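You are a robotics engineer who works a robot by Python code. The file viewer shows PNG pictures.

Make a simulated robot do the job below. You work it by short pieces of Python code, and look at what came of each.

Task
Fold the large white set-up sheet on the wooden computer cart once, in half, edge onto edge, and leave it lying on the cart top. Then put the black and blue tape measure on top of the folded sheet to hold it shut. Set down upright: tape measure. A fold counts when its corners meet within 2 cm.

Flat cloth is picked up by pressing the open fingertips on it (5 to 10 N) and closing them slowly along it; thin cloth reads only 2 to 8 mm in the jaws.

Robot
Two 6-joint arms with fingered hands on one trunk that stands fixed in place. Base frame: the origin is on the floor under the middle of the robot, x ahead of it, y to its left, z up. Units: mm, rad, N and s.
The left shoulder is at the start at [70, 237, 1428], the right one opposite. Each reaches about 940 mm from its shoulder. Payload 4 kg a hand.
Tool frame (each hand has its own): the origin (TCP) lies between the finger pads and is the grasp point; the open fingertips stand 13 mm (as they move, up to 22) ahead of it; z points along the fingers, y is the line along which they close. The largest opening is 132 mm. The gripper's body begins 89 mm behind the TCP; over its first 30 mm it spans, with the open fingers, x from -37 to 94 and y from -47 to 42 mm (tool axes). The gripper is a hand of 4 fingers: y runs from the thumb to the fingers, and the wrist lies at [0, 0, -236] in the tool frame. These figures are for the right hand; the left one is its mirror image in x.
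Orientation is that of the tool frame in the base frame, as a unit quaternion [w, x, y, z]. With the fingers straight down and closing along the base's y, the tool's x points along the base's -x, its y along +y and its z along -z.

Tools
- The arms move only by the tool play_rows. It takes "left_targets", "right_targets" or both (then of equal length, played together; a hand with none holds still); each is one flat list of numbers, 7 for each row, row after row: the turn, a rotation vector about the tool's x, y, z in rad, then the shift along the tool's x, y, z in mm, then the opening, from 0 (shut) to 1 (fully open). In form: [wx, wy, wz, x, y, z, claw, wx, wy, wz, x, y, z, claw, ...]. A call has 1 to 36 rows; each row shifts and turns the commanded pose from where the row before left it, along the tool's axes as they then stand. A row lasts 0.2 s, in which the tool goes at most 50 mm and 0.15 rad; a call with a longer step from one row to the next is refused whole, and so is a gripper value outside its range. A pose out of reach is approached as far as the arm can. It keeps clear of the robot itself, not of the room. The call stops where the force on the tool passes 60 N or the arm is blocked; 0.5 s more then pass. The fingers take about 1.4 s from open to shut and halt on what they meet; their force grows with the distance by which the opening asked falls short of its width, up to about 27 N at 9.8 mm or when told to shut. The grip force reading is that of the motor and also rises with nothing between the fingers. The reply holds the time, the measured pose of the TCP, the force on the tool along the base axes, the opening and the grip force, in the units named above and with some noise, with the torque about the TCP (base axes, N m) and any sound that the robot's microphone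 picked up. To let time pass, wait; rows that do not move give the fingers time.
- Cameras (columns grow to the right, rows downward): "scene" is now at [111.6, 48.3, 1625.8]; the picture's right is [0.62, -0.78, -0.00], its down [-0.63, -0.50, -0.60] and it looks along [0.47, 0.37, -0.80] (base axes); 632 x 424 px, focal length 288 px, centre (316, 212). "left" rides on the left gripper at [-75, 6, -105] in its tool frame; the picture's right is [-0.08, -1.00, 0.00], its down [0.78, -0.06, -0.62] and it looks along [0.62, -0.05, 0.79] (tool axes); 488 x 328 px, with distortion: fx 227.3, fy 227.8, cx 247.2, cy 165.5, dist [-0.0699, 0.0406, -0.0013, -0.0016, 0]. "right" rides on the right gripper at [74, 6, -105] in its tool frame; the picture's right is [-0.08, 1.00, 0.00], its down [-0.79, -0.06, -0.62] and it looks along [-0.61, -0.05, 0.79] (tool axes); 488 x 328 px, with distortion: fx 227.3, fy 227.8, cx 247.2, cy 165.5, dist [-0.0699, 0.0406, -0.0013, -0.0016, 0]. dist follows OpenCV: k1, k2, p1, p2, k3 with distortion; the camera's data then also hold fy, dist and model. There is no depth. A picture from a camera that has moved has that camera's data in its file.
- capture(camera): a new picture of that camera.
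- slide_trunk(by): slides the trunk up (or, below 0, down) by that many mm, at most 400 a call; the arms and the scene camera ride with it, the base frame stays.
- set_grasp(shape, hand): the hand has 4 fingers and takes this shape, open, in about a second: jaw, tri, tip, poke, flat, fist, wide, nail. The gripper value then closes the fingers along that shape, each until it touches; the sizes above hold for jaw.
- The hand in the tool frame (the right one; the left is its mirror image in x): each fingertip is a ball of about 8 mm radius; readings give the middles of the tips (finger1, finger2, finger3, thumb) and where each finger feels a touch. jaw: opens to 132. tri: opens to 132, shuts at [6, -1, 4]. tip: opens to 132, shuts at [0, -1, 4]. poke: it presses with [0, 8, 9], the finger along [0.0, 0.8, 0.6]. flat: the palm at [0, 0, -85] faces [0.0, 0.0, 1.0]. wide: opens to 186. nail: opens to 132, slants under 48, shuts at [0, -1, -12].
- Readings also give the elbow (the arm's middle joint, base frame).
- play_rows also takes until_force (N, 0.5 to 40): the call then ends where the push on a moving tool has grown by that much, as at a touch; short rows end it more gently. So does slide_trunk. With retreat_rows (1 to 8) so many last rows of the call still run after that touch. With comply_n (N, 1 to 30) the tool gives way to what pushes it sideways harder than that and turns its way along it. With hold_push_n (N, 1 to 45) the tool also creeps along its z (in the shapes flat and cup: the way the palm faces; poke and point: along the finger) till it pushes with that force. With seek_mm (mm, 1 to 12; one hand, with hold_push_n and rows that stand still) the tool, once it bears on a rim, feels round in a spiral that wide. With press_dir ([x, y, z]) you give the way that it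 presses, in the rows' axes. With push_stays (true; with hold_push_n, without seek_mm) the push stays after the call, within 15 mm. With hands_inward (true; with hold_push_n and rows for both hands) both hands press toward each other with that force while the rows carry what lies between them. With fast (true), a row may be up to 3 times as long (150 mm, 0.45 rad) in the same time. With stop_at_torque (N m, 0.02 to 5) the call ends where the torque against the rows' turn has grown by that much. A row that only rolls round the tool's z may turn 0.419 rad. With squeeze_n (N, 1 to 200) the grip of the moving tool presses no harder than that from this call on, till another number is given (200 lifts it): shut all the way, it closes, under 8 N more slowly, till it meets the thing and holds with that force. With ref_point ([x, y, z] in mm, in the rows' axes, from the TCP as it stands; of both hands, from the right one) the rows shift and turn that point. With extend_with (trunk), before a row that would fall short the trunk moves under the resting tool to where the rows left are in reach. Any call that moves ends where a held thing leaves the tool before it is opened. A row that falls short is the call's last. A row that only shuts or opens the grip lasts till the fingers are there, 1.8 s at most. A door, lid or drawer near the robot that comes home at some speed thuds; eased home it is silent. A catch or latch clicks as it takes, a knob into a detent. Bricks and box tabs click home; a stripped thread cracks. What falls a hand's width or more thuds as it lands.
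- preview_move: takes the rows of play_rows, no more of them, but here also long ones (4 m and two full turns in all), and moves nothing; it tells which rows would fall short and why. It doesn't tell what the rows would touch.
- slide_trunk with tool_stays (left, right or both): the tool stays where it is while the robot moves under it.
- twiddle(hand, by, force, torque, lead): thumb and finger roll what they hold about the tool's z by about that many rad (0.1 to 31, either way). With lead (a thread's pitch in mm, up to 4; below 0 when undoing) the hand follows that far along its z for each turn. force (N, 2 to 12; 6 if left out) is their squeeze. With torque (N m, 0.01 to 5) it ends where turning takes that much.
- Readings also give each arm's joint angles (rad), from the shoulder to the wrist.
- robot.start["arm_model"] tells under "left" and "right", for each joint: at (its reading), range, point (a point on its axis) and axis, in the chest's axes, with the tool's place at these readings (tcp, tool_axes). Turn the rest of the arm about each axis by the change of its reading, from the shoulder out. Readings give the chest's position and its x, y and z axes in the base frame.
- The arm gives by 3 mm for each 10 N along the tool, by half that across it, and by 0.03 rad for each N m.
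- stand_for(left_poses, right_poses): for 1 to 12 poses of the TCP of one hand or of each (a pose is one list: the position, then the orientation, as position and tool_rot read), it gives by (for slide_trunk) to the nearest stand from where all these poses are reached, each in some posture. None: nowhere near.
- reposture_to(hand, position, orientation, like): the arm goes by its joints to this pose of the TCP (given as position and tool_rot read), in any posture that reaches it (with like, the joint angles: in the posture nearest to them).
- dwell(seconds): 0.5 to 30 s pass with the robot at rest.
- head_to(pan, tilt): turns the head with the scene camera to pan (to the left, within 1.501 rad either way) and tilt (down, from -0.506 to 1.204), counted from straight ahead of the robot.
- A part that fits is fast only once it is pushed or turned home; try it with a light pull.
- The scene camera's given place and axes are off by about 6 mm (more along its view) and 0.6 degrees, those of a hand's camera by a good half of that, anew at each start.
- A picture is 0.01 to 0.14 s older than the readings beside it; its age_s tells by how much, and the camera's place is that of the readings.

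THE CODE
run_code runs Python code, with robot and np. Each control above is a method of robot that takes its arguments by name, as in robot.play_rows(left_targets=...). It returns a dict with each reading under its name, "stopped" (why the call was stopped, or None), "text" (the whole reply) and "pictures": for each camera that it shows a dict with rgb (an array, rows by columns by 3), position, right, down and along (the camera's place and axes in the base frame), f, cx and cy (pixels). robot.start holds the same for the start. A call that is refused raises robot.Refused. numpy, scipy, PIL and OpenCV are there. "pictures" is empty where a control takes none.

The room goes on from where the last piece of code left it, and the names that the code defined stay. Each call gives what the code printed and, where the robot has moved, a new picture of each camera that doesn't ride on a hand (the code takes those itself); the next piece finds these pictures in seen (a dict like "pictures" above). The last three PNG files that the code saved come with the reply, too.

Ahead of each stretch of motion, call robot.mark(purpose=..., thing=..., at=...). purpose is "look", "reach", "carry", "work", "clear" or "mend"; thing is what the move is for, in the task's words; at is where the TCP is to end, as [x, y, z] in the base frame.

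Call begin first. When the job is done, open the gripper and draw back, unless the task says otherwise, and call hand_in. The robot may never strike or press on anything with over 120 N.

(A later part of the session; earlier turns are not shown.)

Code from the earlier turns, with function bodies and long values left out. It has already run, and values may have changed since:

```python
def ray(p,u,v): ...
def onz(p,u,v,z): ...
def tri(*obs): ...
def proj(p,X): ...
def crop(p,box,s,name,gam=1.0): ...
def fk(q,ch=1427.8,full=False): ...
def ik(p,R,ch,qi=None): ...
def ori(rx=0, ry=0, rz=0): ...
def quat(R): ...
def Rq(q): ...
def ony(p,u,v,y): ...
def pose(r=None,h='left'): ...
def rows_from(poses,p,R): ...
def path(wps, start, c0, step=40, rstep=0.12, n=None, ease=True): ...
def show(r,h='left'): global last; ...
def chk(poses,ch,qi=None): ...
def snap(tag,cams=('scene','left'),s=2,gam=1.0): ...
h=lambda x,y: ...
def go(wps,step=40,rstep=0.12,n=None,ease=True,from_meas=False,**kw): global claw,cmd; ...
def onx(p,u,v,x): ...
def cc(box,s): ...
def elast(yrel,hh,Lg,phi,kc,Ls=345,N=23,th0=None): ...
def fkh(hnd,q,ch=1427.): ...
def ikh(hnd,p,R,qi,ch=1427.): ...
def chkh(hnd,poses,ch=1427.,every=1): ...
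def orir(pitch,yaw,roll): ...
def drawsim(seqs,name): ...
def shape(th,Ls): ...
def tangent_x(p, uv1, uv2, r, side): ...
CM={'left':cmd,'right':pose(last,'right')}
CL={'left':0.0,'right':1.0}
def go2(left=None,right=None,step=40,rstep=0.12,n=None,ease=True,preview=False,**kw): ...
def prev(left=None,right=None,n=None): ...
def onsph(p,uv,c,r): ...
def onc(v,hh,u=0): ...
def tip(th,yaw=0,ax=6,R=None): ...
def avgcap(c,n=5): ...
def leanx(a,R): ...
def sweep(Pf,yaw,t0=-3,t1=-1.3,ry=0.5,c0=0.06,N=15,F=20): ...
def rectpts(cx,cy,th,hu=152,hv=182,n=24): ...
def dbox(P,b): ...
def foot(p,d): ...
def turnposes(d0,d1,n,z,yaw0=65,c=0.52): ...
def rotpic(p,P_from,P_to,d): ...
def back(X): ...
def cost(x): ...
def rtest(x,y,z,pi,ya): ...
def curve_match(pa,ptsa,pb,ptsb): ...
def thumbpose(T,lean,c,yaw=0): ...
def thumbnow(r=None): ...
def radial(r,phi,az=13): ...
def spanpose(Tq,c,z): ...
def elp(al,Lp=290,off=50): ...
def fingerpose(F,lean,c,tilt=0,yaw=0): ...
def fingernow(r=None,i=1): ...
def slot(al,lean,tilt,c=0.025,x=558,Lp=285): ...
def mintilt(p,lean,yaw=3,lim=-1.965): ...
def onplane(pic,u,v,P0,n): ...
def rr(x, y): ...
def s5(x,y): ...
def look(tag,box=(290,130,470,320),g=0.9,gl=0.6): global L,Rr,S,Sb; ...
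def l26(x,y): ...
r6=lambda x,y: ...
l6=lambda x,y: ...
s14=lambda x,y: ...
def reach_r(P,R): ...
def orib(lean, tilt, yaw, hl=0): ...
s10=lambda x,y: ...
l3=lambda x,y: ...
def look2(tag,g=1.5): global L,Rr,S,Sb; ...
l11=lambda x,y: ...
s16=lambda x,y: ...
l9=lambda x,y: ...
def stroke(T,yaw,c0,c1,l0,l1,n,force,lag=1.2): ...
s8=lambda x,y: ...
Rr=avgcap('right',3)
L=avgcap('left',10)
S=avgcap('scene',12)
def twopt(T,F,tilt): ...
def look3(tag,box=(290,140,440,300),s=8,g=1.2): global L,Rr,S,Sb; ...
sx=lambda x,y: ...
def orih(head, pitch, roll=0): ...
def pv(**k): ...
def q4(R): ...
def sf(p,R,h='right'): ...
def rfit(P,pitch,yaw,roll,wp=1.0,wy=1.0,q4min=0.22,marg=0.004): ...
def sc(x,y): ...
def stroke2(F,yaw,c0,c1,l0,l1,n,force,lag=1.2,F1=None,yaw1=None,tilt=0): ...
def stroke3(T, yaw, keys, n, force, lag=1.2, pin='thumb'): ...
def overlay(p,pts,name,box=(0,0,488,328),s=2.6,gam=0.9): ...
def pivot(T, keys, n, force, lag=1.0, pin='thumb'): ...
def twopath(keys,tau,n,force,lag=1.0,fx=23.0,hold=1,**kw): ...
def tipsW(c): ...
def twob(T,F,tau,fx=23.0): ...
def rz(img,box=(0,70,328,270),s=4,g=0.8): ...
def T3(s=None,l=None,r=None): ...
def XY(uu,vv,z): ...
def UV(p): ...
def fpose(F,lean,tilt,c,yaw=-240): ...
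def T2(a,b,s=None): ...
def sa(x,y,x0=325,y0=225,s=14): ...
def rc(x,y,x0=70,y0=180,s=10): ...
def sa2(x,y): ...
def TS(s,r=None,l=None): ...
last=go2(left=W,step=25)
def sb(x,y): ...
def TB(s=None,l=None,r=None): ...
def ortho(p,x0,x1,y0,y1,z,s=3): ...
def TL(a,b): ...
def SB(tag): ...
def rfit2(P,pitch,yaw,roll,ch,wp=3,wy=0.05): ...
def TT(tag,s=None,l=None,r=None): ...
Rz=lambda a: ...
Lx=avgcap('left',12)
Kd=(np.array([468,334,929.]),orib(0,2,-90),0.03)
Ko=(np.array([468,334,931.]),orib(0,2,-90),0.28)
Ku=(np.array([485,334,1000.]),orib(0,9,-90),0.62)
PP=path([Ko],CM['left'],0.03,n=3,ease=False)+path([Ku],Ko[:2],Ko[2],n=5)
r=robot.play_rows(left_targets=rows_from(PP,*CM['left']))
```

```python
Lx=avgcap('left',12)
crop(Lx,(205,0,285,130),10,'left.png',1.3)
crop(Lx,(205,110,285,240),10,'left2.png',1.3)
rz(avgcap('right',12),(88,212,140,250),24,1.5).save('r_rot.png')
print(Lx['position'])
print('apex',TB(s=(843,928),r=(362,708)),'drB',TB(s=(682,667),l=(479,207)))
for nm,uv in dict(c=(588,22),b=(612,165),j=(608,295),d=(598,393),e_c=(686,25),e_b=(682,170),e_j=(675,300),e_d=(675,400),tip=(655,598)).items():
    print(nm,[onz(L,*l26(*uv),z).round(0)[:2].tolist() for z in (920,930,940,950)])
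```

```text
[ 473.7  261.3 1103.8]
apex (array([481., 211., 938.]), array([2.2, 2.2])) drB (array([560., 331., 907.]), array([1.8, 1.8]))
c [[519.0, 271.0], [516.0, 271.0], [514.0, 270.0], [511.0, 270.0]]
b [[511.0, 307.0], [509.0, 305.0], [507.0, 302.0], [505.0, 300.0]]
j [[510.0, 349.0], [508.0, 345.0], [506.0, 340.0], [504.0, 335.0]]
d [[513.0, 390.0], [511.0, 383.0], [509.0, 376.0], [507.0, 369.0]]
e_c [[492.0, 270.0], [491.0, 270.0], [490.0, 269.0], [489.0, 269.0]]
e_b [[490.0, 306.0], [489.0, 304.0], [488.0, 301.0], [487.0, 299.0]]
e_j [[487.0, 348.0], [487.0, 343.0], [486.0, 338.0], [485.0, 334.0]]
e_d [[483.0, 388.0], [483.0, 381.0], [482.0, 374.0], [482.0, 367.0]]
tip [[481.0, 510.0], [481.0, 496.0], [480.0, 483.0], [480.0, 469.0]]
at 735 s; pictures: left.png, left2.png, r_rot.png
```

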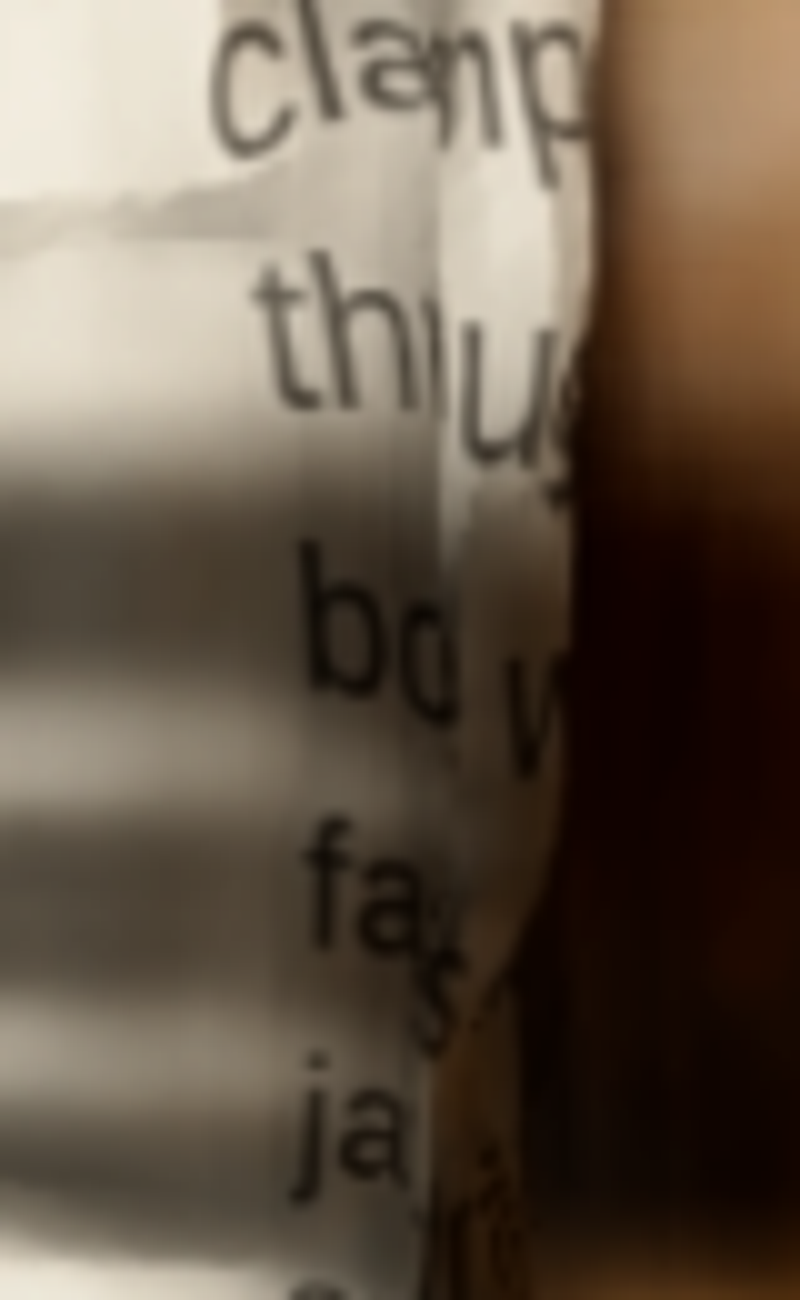

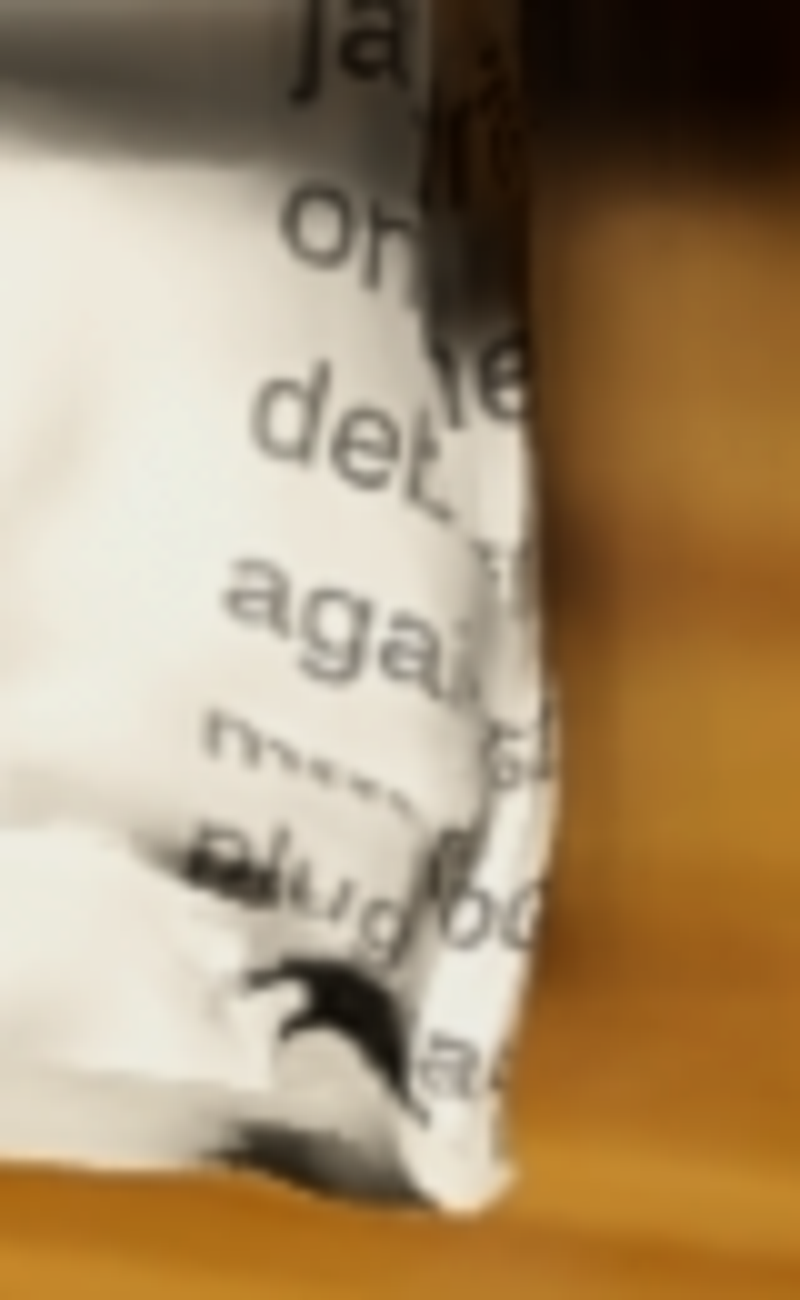

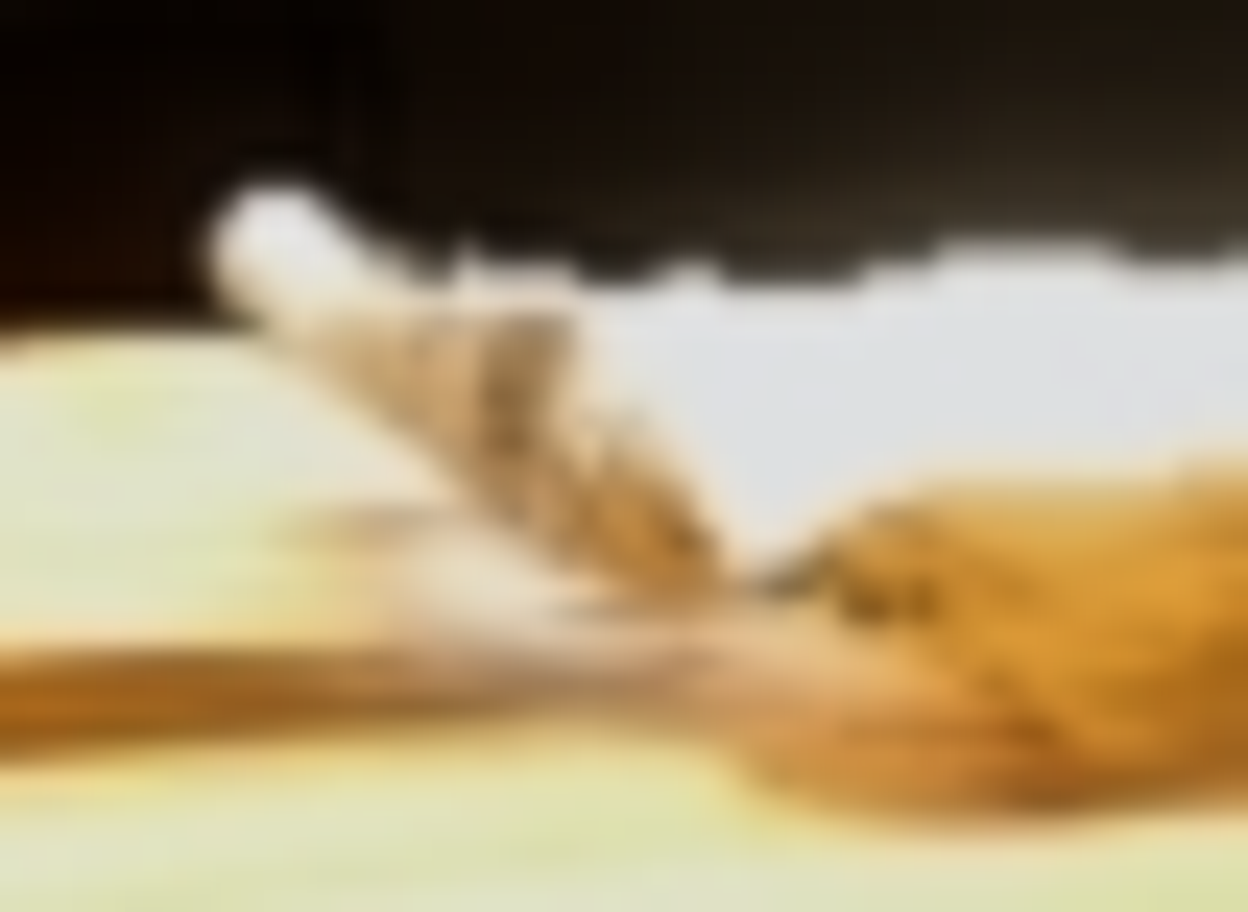

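```python
CM['left']=pose(last,'left')
g0=(np.array([491,337,931.]),orib(0,5,-90),0.2)
W1=[(np.array([500,338,985.]),orib(0,18,-90),0),(np.array([528,345,1070.]),orib(0,42,-90),0),(np.array([565,365,1140.]),orib(0,66,-90)@Rz(15),0),
    (np.array([590,410,1165.]),orib(0,76,-90)@Rz(95),0),(np.array([605,470,1165.]),orib(0,82,-90)@Rz(180),0)]
W2=[(np.array([590,485,1105.]),orib(0,82,-90)@Rz(180),0),(np.array([520,500,1050.]),orib(0,78,-90)@Rz(180),0),(np.array([462,505,985.]),orib(0,70,-90)@Rz(180),0)]
q=np.array(last['left_joint angles'])
for p,R,c in [g0]+W1+W2:
    q,e=ikh('left',p,R,q);print(p,q.round(2),round(e,1))
robot.mark(purpose="reach",thing="set-up sheet",at=[491,337,931])
PP=path([(np.array([490,337,960.]),orib(0,6,-90),0.28),g0],CM['left'],CL['left'],n=7)+[(g0[0],g0[1],0.0)]
r=robot.play_rows(left_targets=rows_from(PP,*CM['left']),squeeze_n=15);show(r)
CM['left']=g0[:2] if not r['stopped'] else pose(r,'left');CL['left']=0
look3('c6_19',box=(250,130,400,290))
```

```text
[491. 337. 931.] [ 0.1   0.32  0.    1.78  0.33 -1.79  0.07] 0.0
[500. 338. 985.] [ 0.01  0.43  0.    2.    0.41 -1.66  0.17] 0.0
[ 528.  345. 1070.] [-0.14  0.66  0.    2.22  0.43 -1.27  0.4 ] 0.0
[ 565.  365. 1140.] [-0.26  0.84  0.    2.24  0.17 -0.78  0.45] 0.0
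[ 590.  410. 1165.] [-0.3   1.    0.    2.12 -0.09 -0.53 -0.58] 0.0
[ 605.  470. 1165.] [-0.34  1.1   0.    1.95 -0.55 -0.34 -1.52] 0.0
[ 590.  485. 1105.] [-0.36  0.97  0.    1.83 -0.93 -0.22 -1.26] 0.0
[ 520.  500. 1050.] [-0.62  1.08  0.    1.84 -1.4  -0.36 -0.71] 0.0
[462. 505. 985.] [-0.75  1.06  0.    1.81 -1.46 -0.35 -0.66] 0.0
t 738.0 stopped None
  position [491.8, 336.3, 931.7]
  tool_rot [0.03, 0.706, 0.707, 0.029]
  wrist_force [-0.2, -0.2, 0.1]
  wrist_torque [0.02, 0.02, 0.01]
  finger_gap 11.4
  grip_force 0.0
  fingertips [[-22.8, 11.5, 5.0], [0.3, 11.5, 5.0], [22.2, 9.4, 6.0], [0.2, -19.1, 3.8]]
  joint angles [0.105, 0.323, 0.0, 1.789, 0.332, -1.799, 0.072]
  chest [0.2, 0.7, 1426.7]
  > left joints allow a turn about the tool's z of: [2.967, -2.793]
at 742 s; pictures: scene, scene.png, left.png, r_rot.png
```

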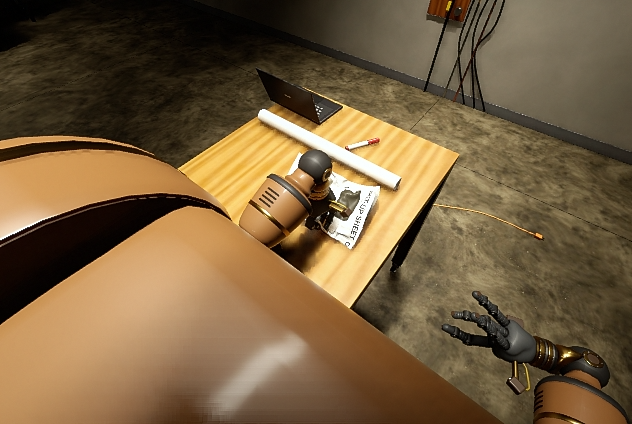

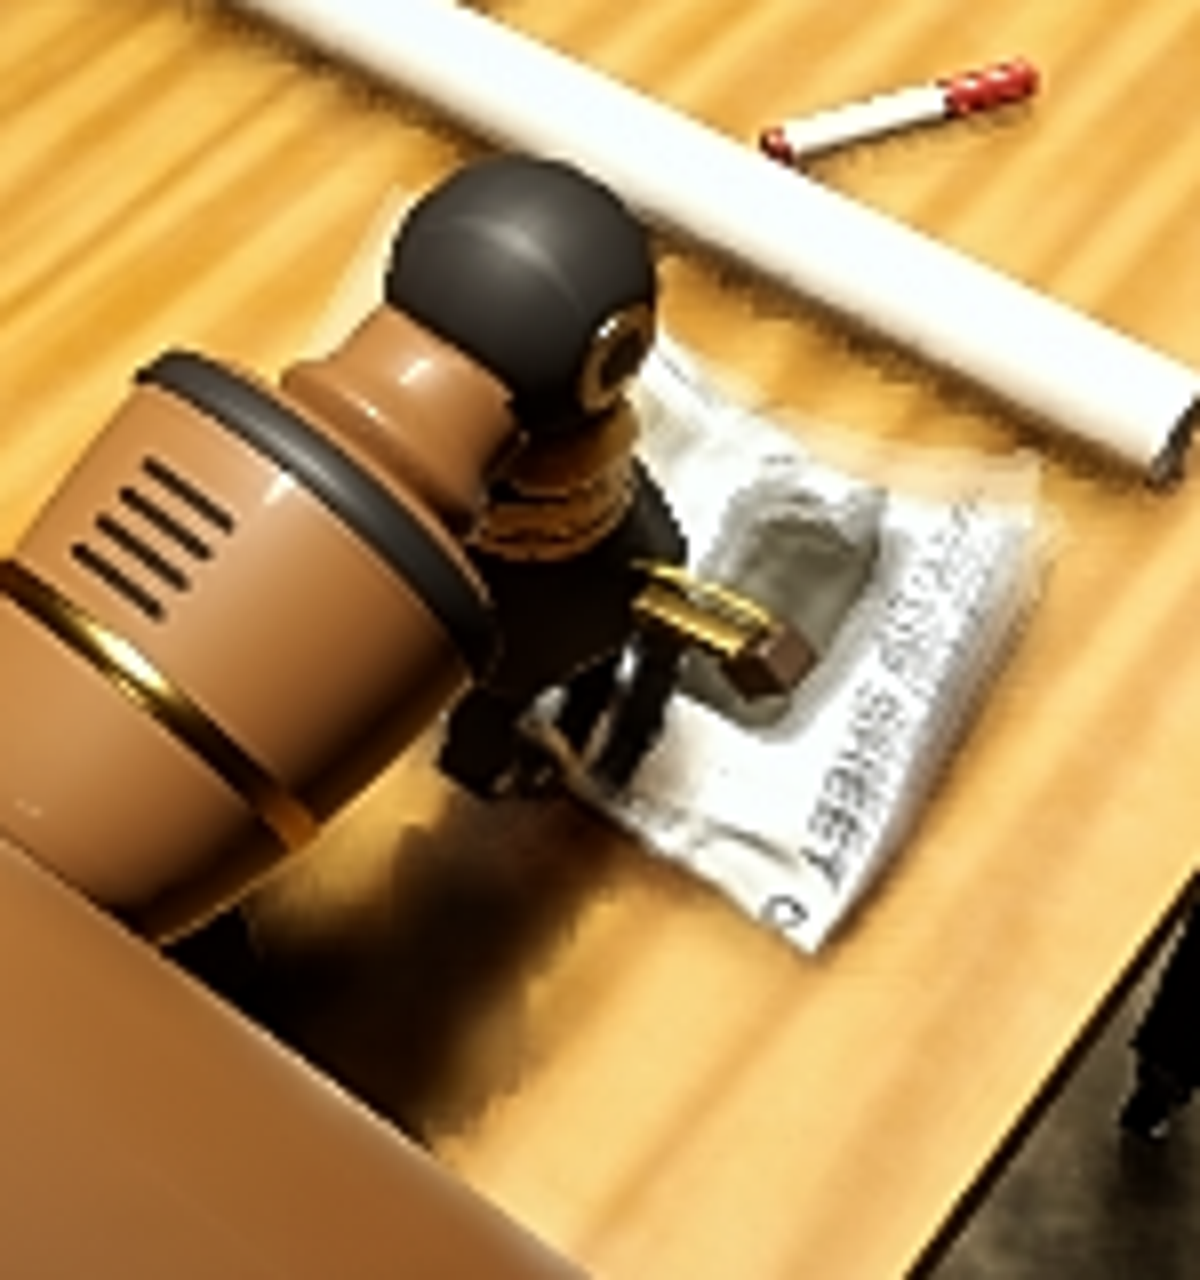

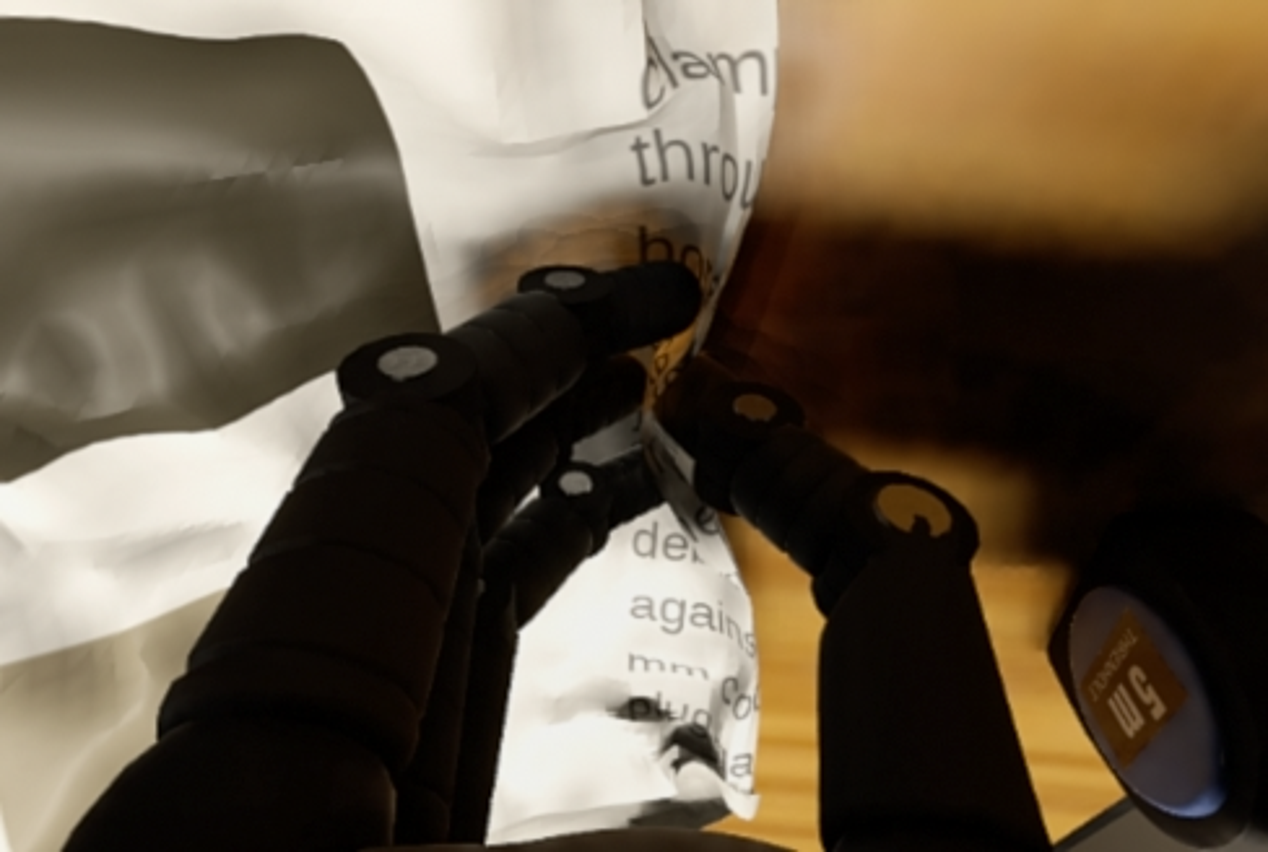

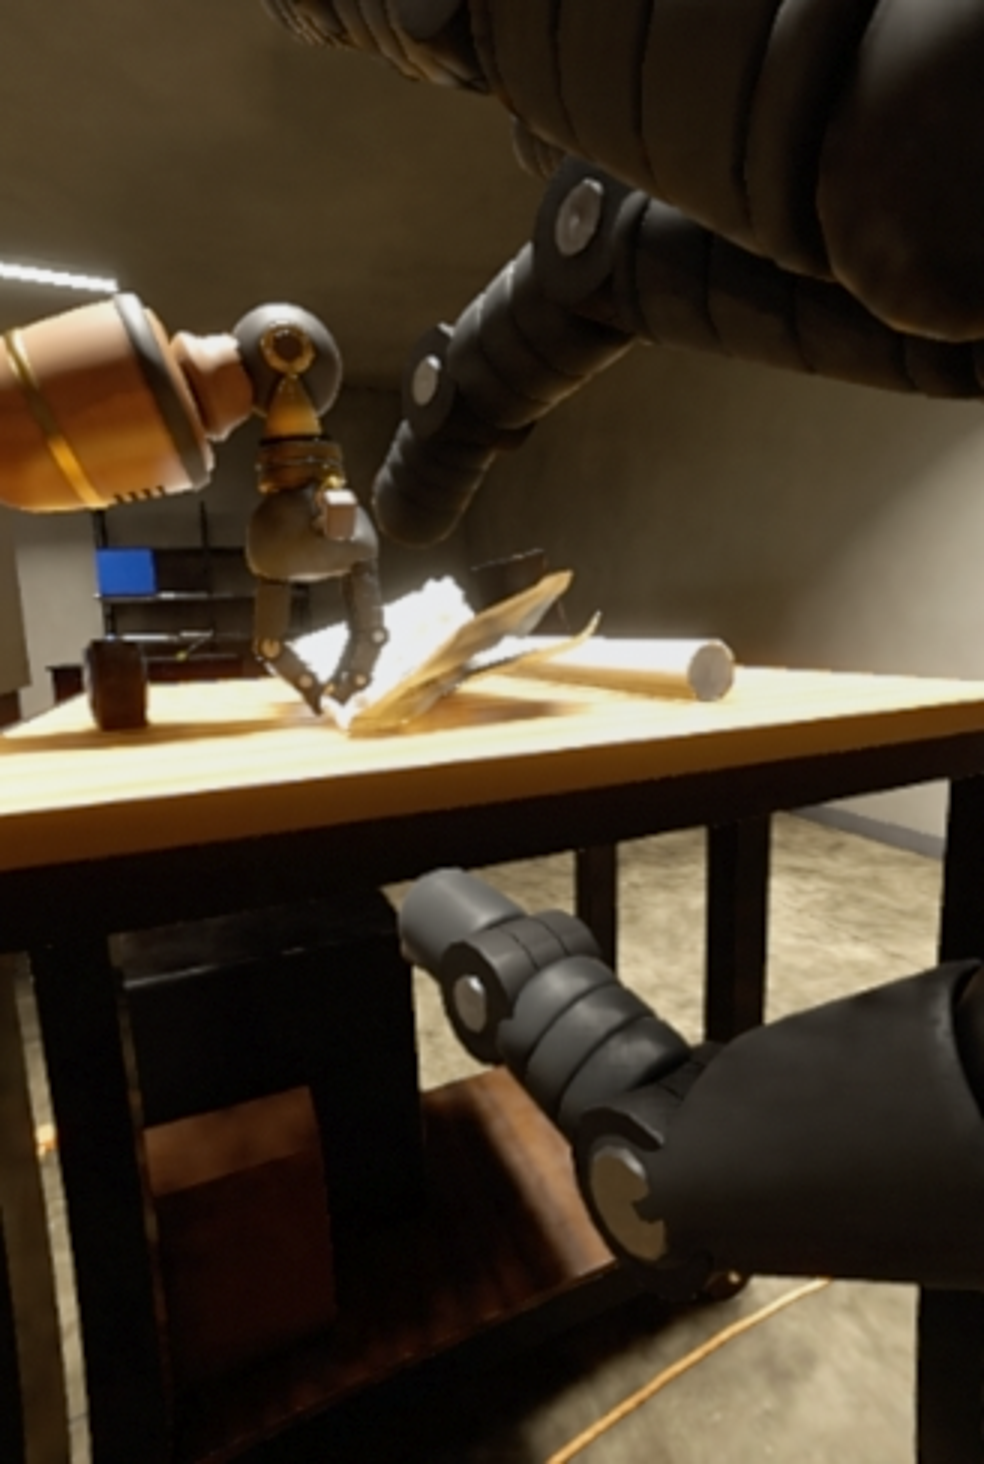

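```python
robot.mark(purpose="work",thing="set-up sheet",at=[528,345,1070])
CL['left']=0.028
W1=[(w[0],w[1],0.028) for w in W1]
PP=[(g0[0],g0[1],0.028)]+path(W1[:2],CM['left'],0.028,n=10)
r=robot.play_rows(left_targets=rows_from(PP,*CM['left']));show(r)
CM['left']=W1[1][:2] if not r['stopped'] else pose(r,'left')
look3('c6_20',box=(250,130,400,290))
```

```text
t 745.4 stopped None
  position [529.2, 344.7, 1071.0]
  tool_rot [0.251, 0.66, 0.661, 0.253]
  wrist_force [0.2, 0.7, 0.1]
  wrist_torque [0.02, -0.02, -0.02]
  finger_gap 5.3
  grip_force 0.0
  fingertips [[-23.4, 10.7, 5.8], [0.2, 9.7, 5.2], [22.4, 9.7, 5.7], [0.2, -12.8, 3.9]]
  joint angles [-0.127, 0.656, 0.0, 2.224, 0.428, -1.283, 0.4]
  chest [0.2, 0.7, 1426.7]
  > left joints allow a turn about the tool's z of: [3.316, -2.618]
at 745 s; pictures: scene, scene.png, left.png, r_rot.png
```

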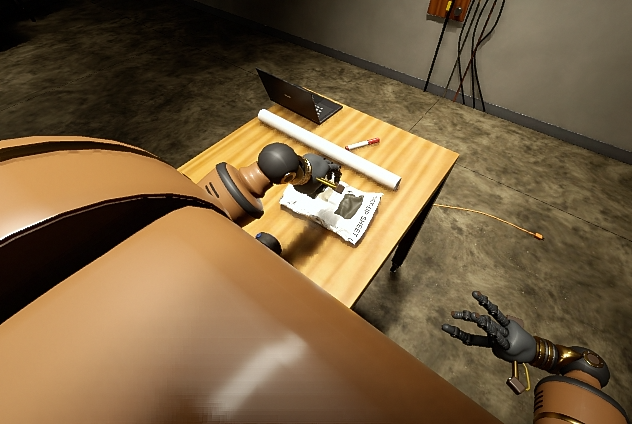

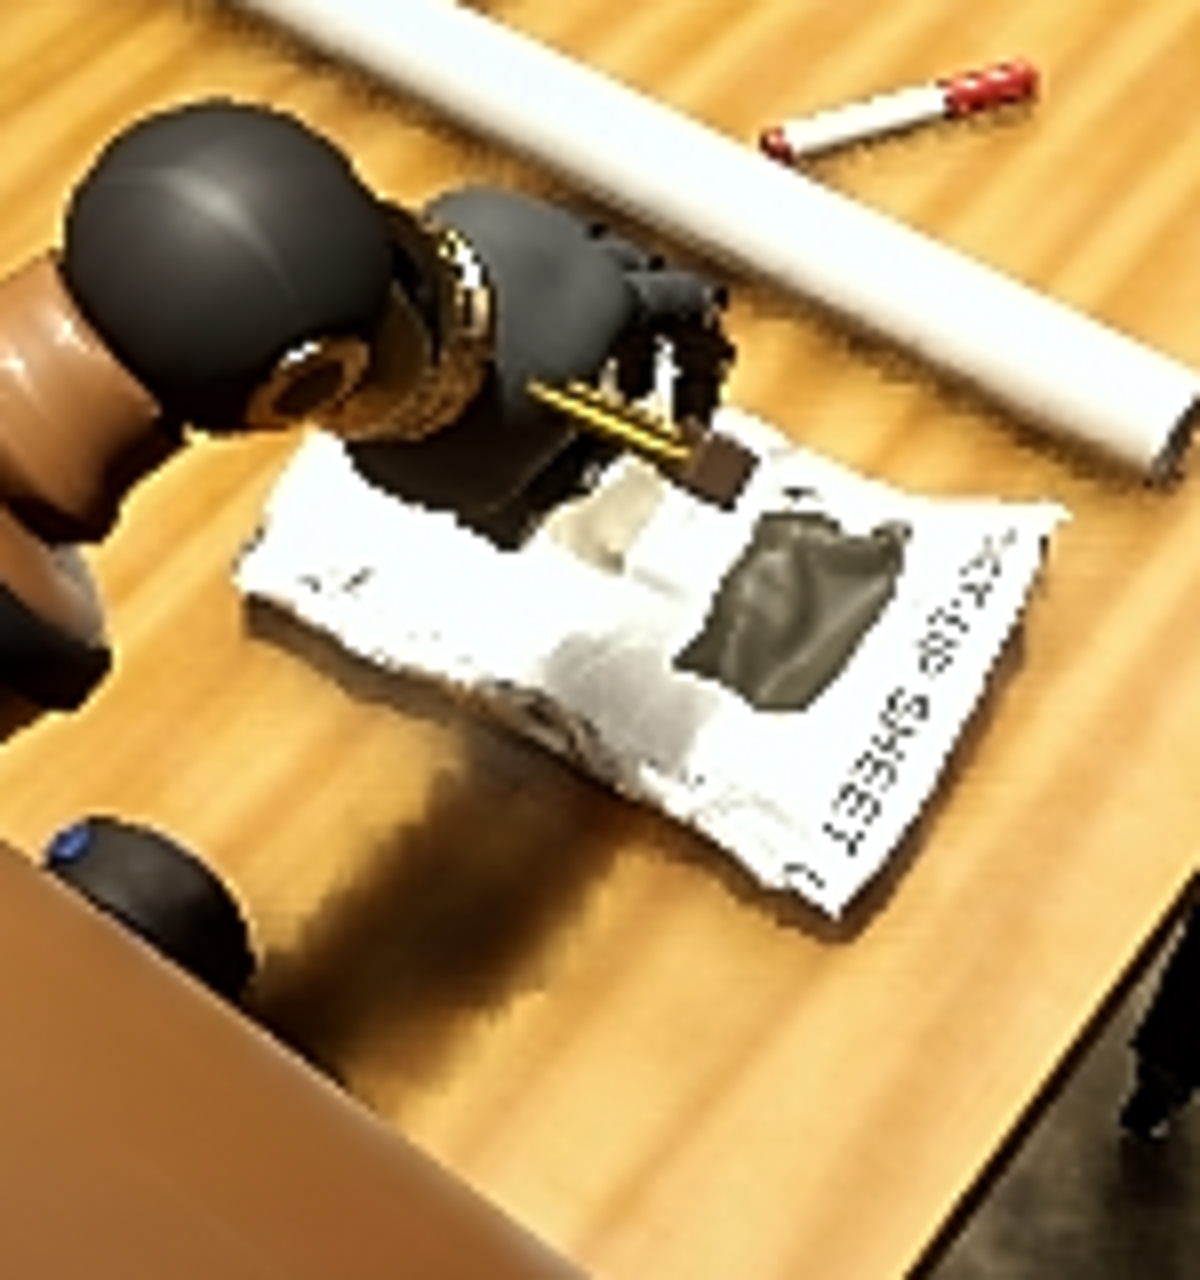

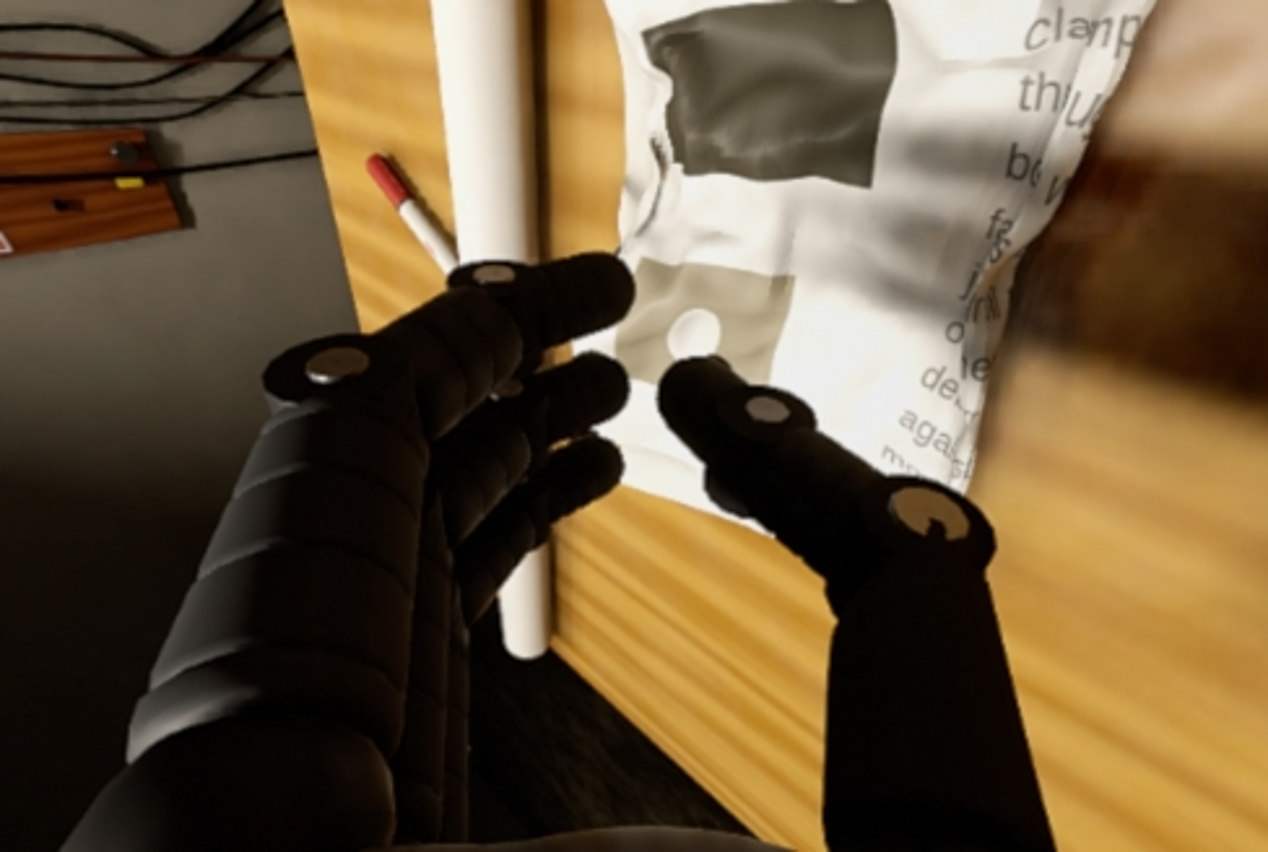

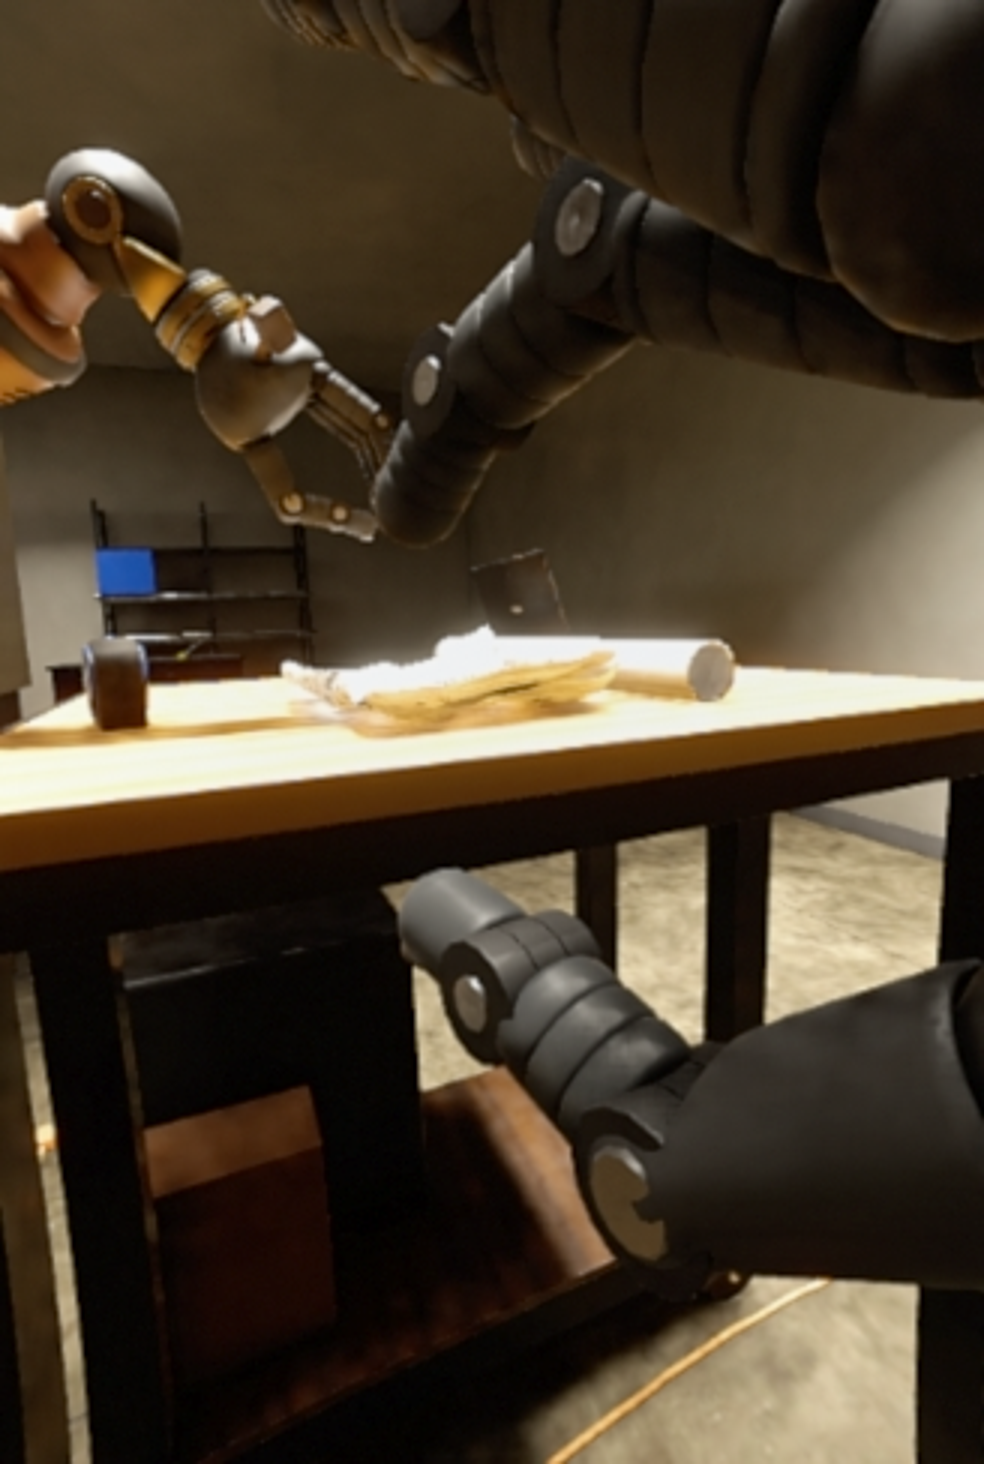

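```python
Lx=avgcap('left',10)
crop(Lx,(345,30,445,170),9,'left.png',1.0)
crop(S,(295,200,345,240),22,'scene.png',0.9)
print('apex',TB(s=(835,920),r=(362,706)),'drB',TB(s=(675,665),l=(872,188)),'lrD',TB(s=(620,570),l=(795,275)))
for nm,(s,l) in dict(k1=((520,690),(968,290)),k2=((540,700),(985,265)),k3=((560,735),(1005,265))).items(): print(nm,TB(s=s,l=l))
for nm,uv in dict(crest=(972,285),outer=(1012,295),o=(955,335),f=(995,222)).items():
    print(nm,[onz(L,*l26(*uv),z).round(0)[:2].tolist() for z in (920,930,940,950)])
```

```text
apex (array([482., 215., 939.]), array([2., 2.])) drB (array([546., 327., 927.]), array([0.6, 0.6])) lrD (array([565., 367., 934.]), array([1.4, 1.4]))
k1 (array([499., 356., 930.]), array([7.5, 7.5]))
k2 (array([495., 343., 941.]), array([7.6, 7.6]))
k3 (array([493., 339., 928.]), array([1.7, 1.7]))
crest [[502.0, 350.0], [500.0, 347.0], [498.0, 343.0], [497.0, 340.0]]
outer [[488.0, 349.0], [487.0, 345.0], [486.0, 342.0], [485.0, 339.0]]
o [[500.0, 370.0], [499.0, 366.0], [497.0, 362.0], [495.0, 357.0]]
f [[503.0, 327.0], [501.0, 325.0], [500.0, 323.0], [498.0, 320.0]]
at 745 s; pictures: left.png, scene.png
```

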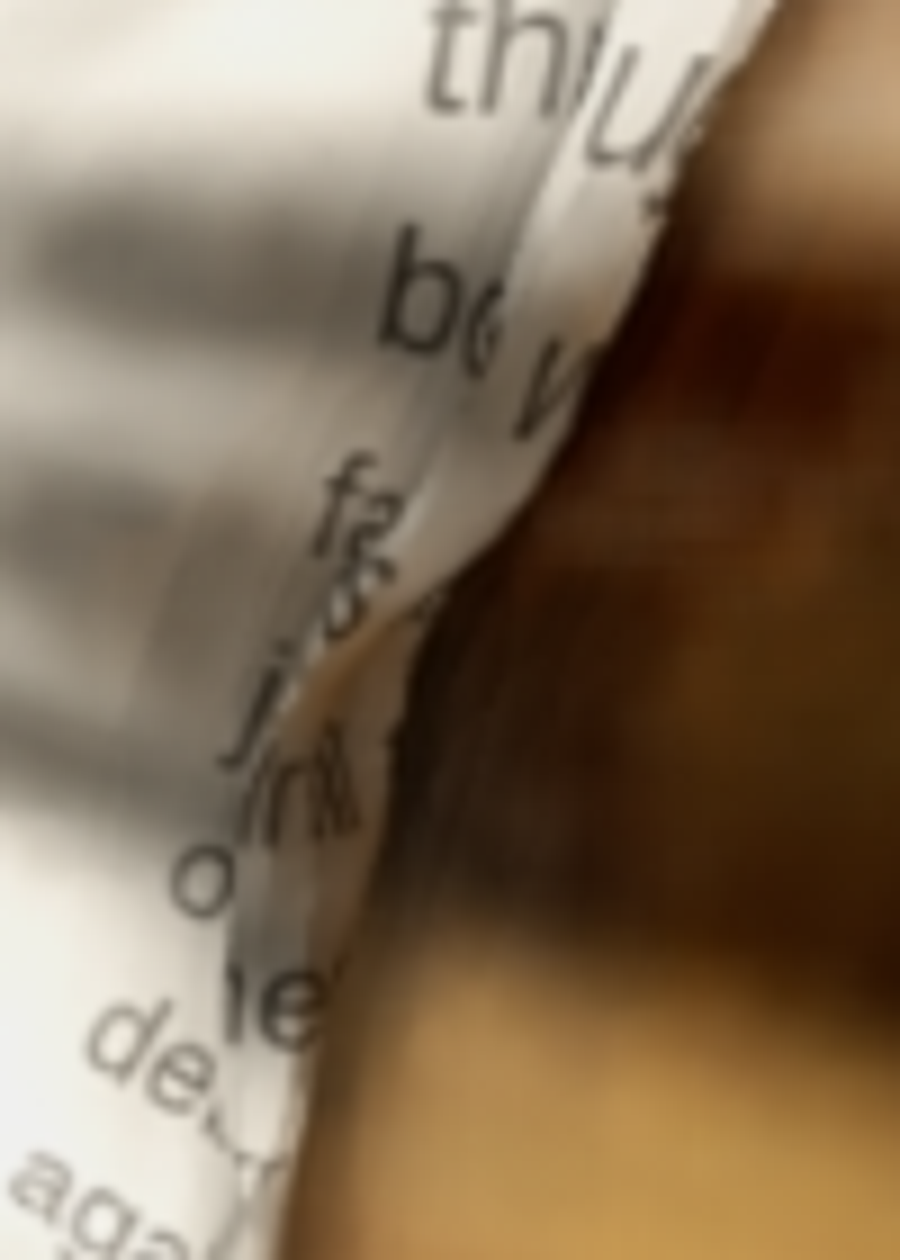

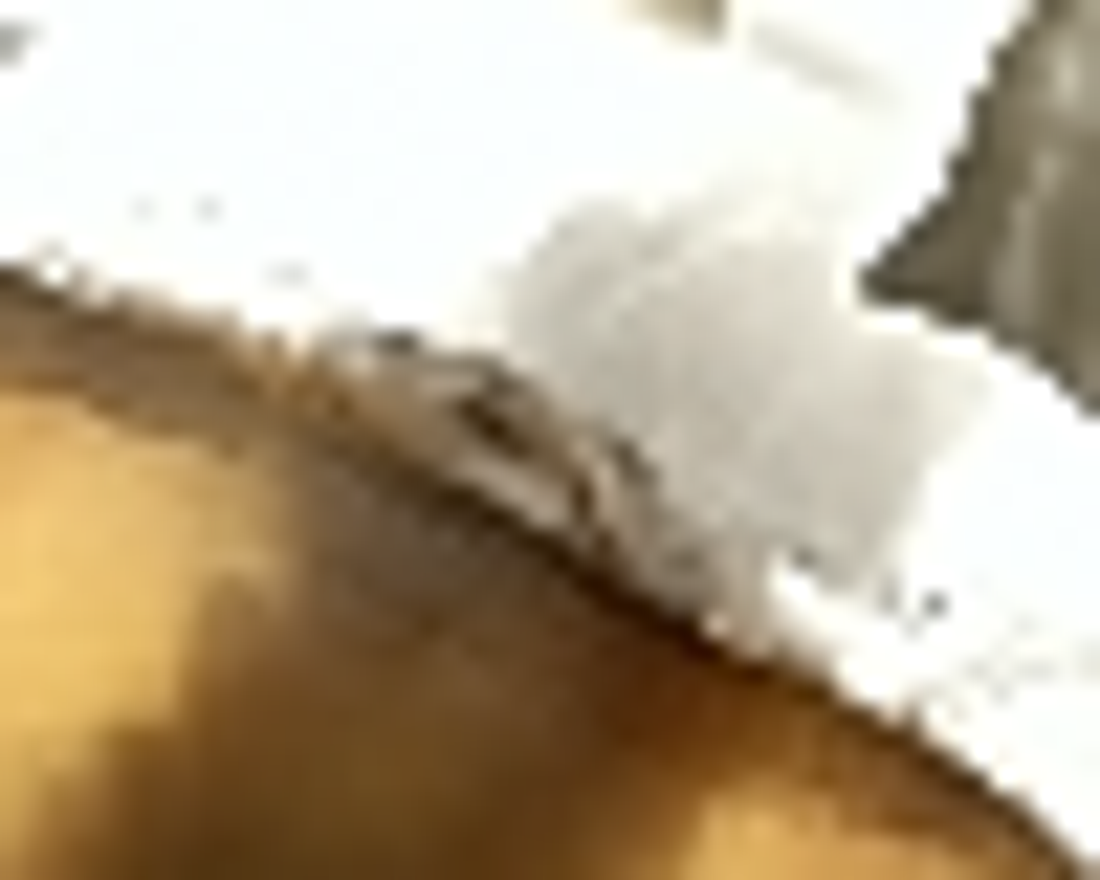

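```python
g0=(np.array([494,345,932.]),orib(0,3,-90),0.16)
robot.mark(purpose="mend",thing="set-up sheet",at=[494,345,932])
PP=path([(np.array([497,345,985.]),orib(0,12,-90),0.22),g0],CM['left'],CL['left'],n=10)+[(g0[0],g0[1],c) for c in (0.09,0.015,0.015)]
r=robot.play_rows(left_targets=rows_from(PP,*CM['left']));show(r)
CM['left']=g0[:2] if not r['stopped'] else pose(r,'left');CL['left']=0.015
r=robot.dwell(seconds=0.8);show(r)
look3('c6_21',box=(250,130,400,290))
```

```text
t 749.5 stopped None
  position [494.6, 343.8, 932.2]
  tool_rot [0.018, 0.707, 0.706, 0.017]
  wrist_force [-0.8, -0.5, 0.3]
  wrist_torque [-0.04, -0.03, 0.0]
  finger_gap 8.2
  grip_force 15.3
  fingertips [[-22.9, 6.4, 2.3], [0.5, 9.5, 3.8], [22.8, 6.5, 2.8], [-0.2, -5.0, 0.4]]
  joint angles [0.138, 0.332, 0.0, 1.744, 0.342, -1.82, 0.059]
  chest [0.3, 0.7, 1426.7]
  > left joints allow a turn about the tool's z of: [2.967, -2.793]
t 750.5 stopped None
  position [494.7, 343.7, 932.4]
  tool_rot [0.018, 0.707, 0.706, 0.017]
  wrist_force [0.0, -0.5, 0.7]
  wrist_torque [-0.01, 0.03, -0.02]
  finger_gap 3.6
  grip_force 15.1
  fingertips [[-22.8, 4.1, 2.7], [0.4, 11.5, 5.5], [23.0, 4.0, 3.1], [-0.7, -5.6, 1.0]]
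  joint angles [0.138, 0.332, 0.0, 1.744, 0.342, -1.82, 0.059]
  chest [0.2, 0.7, 1426.7]
at 751 s; pictures: scene, scene.png, left.png, r_rot.png
```

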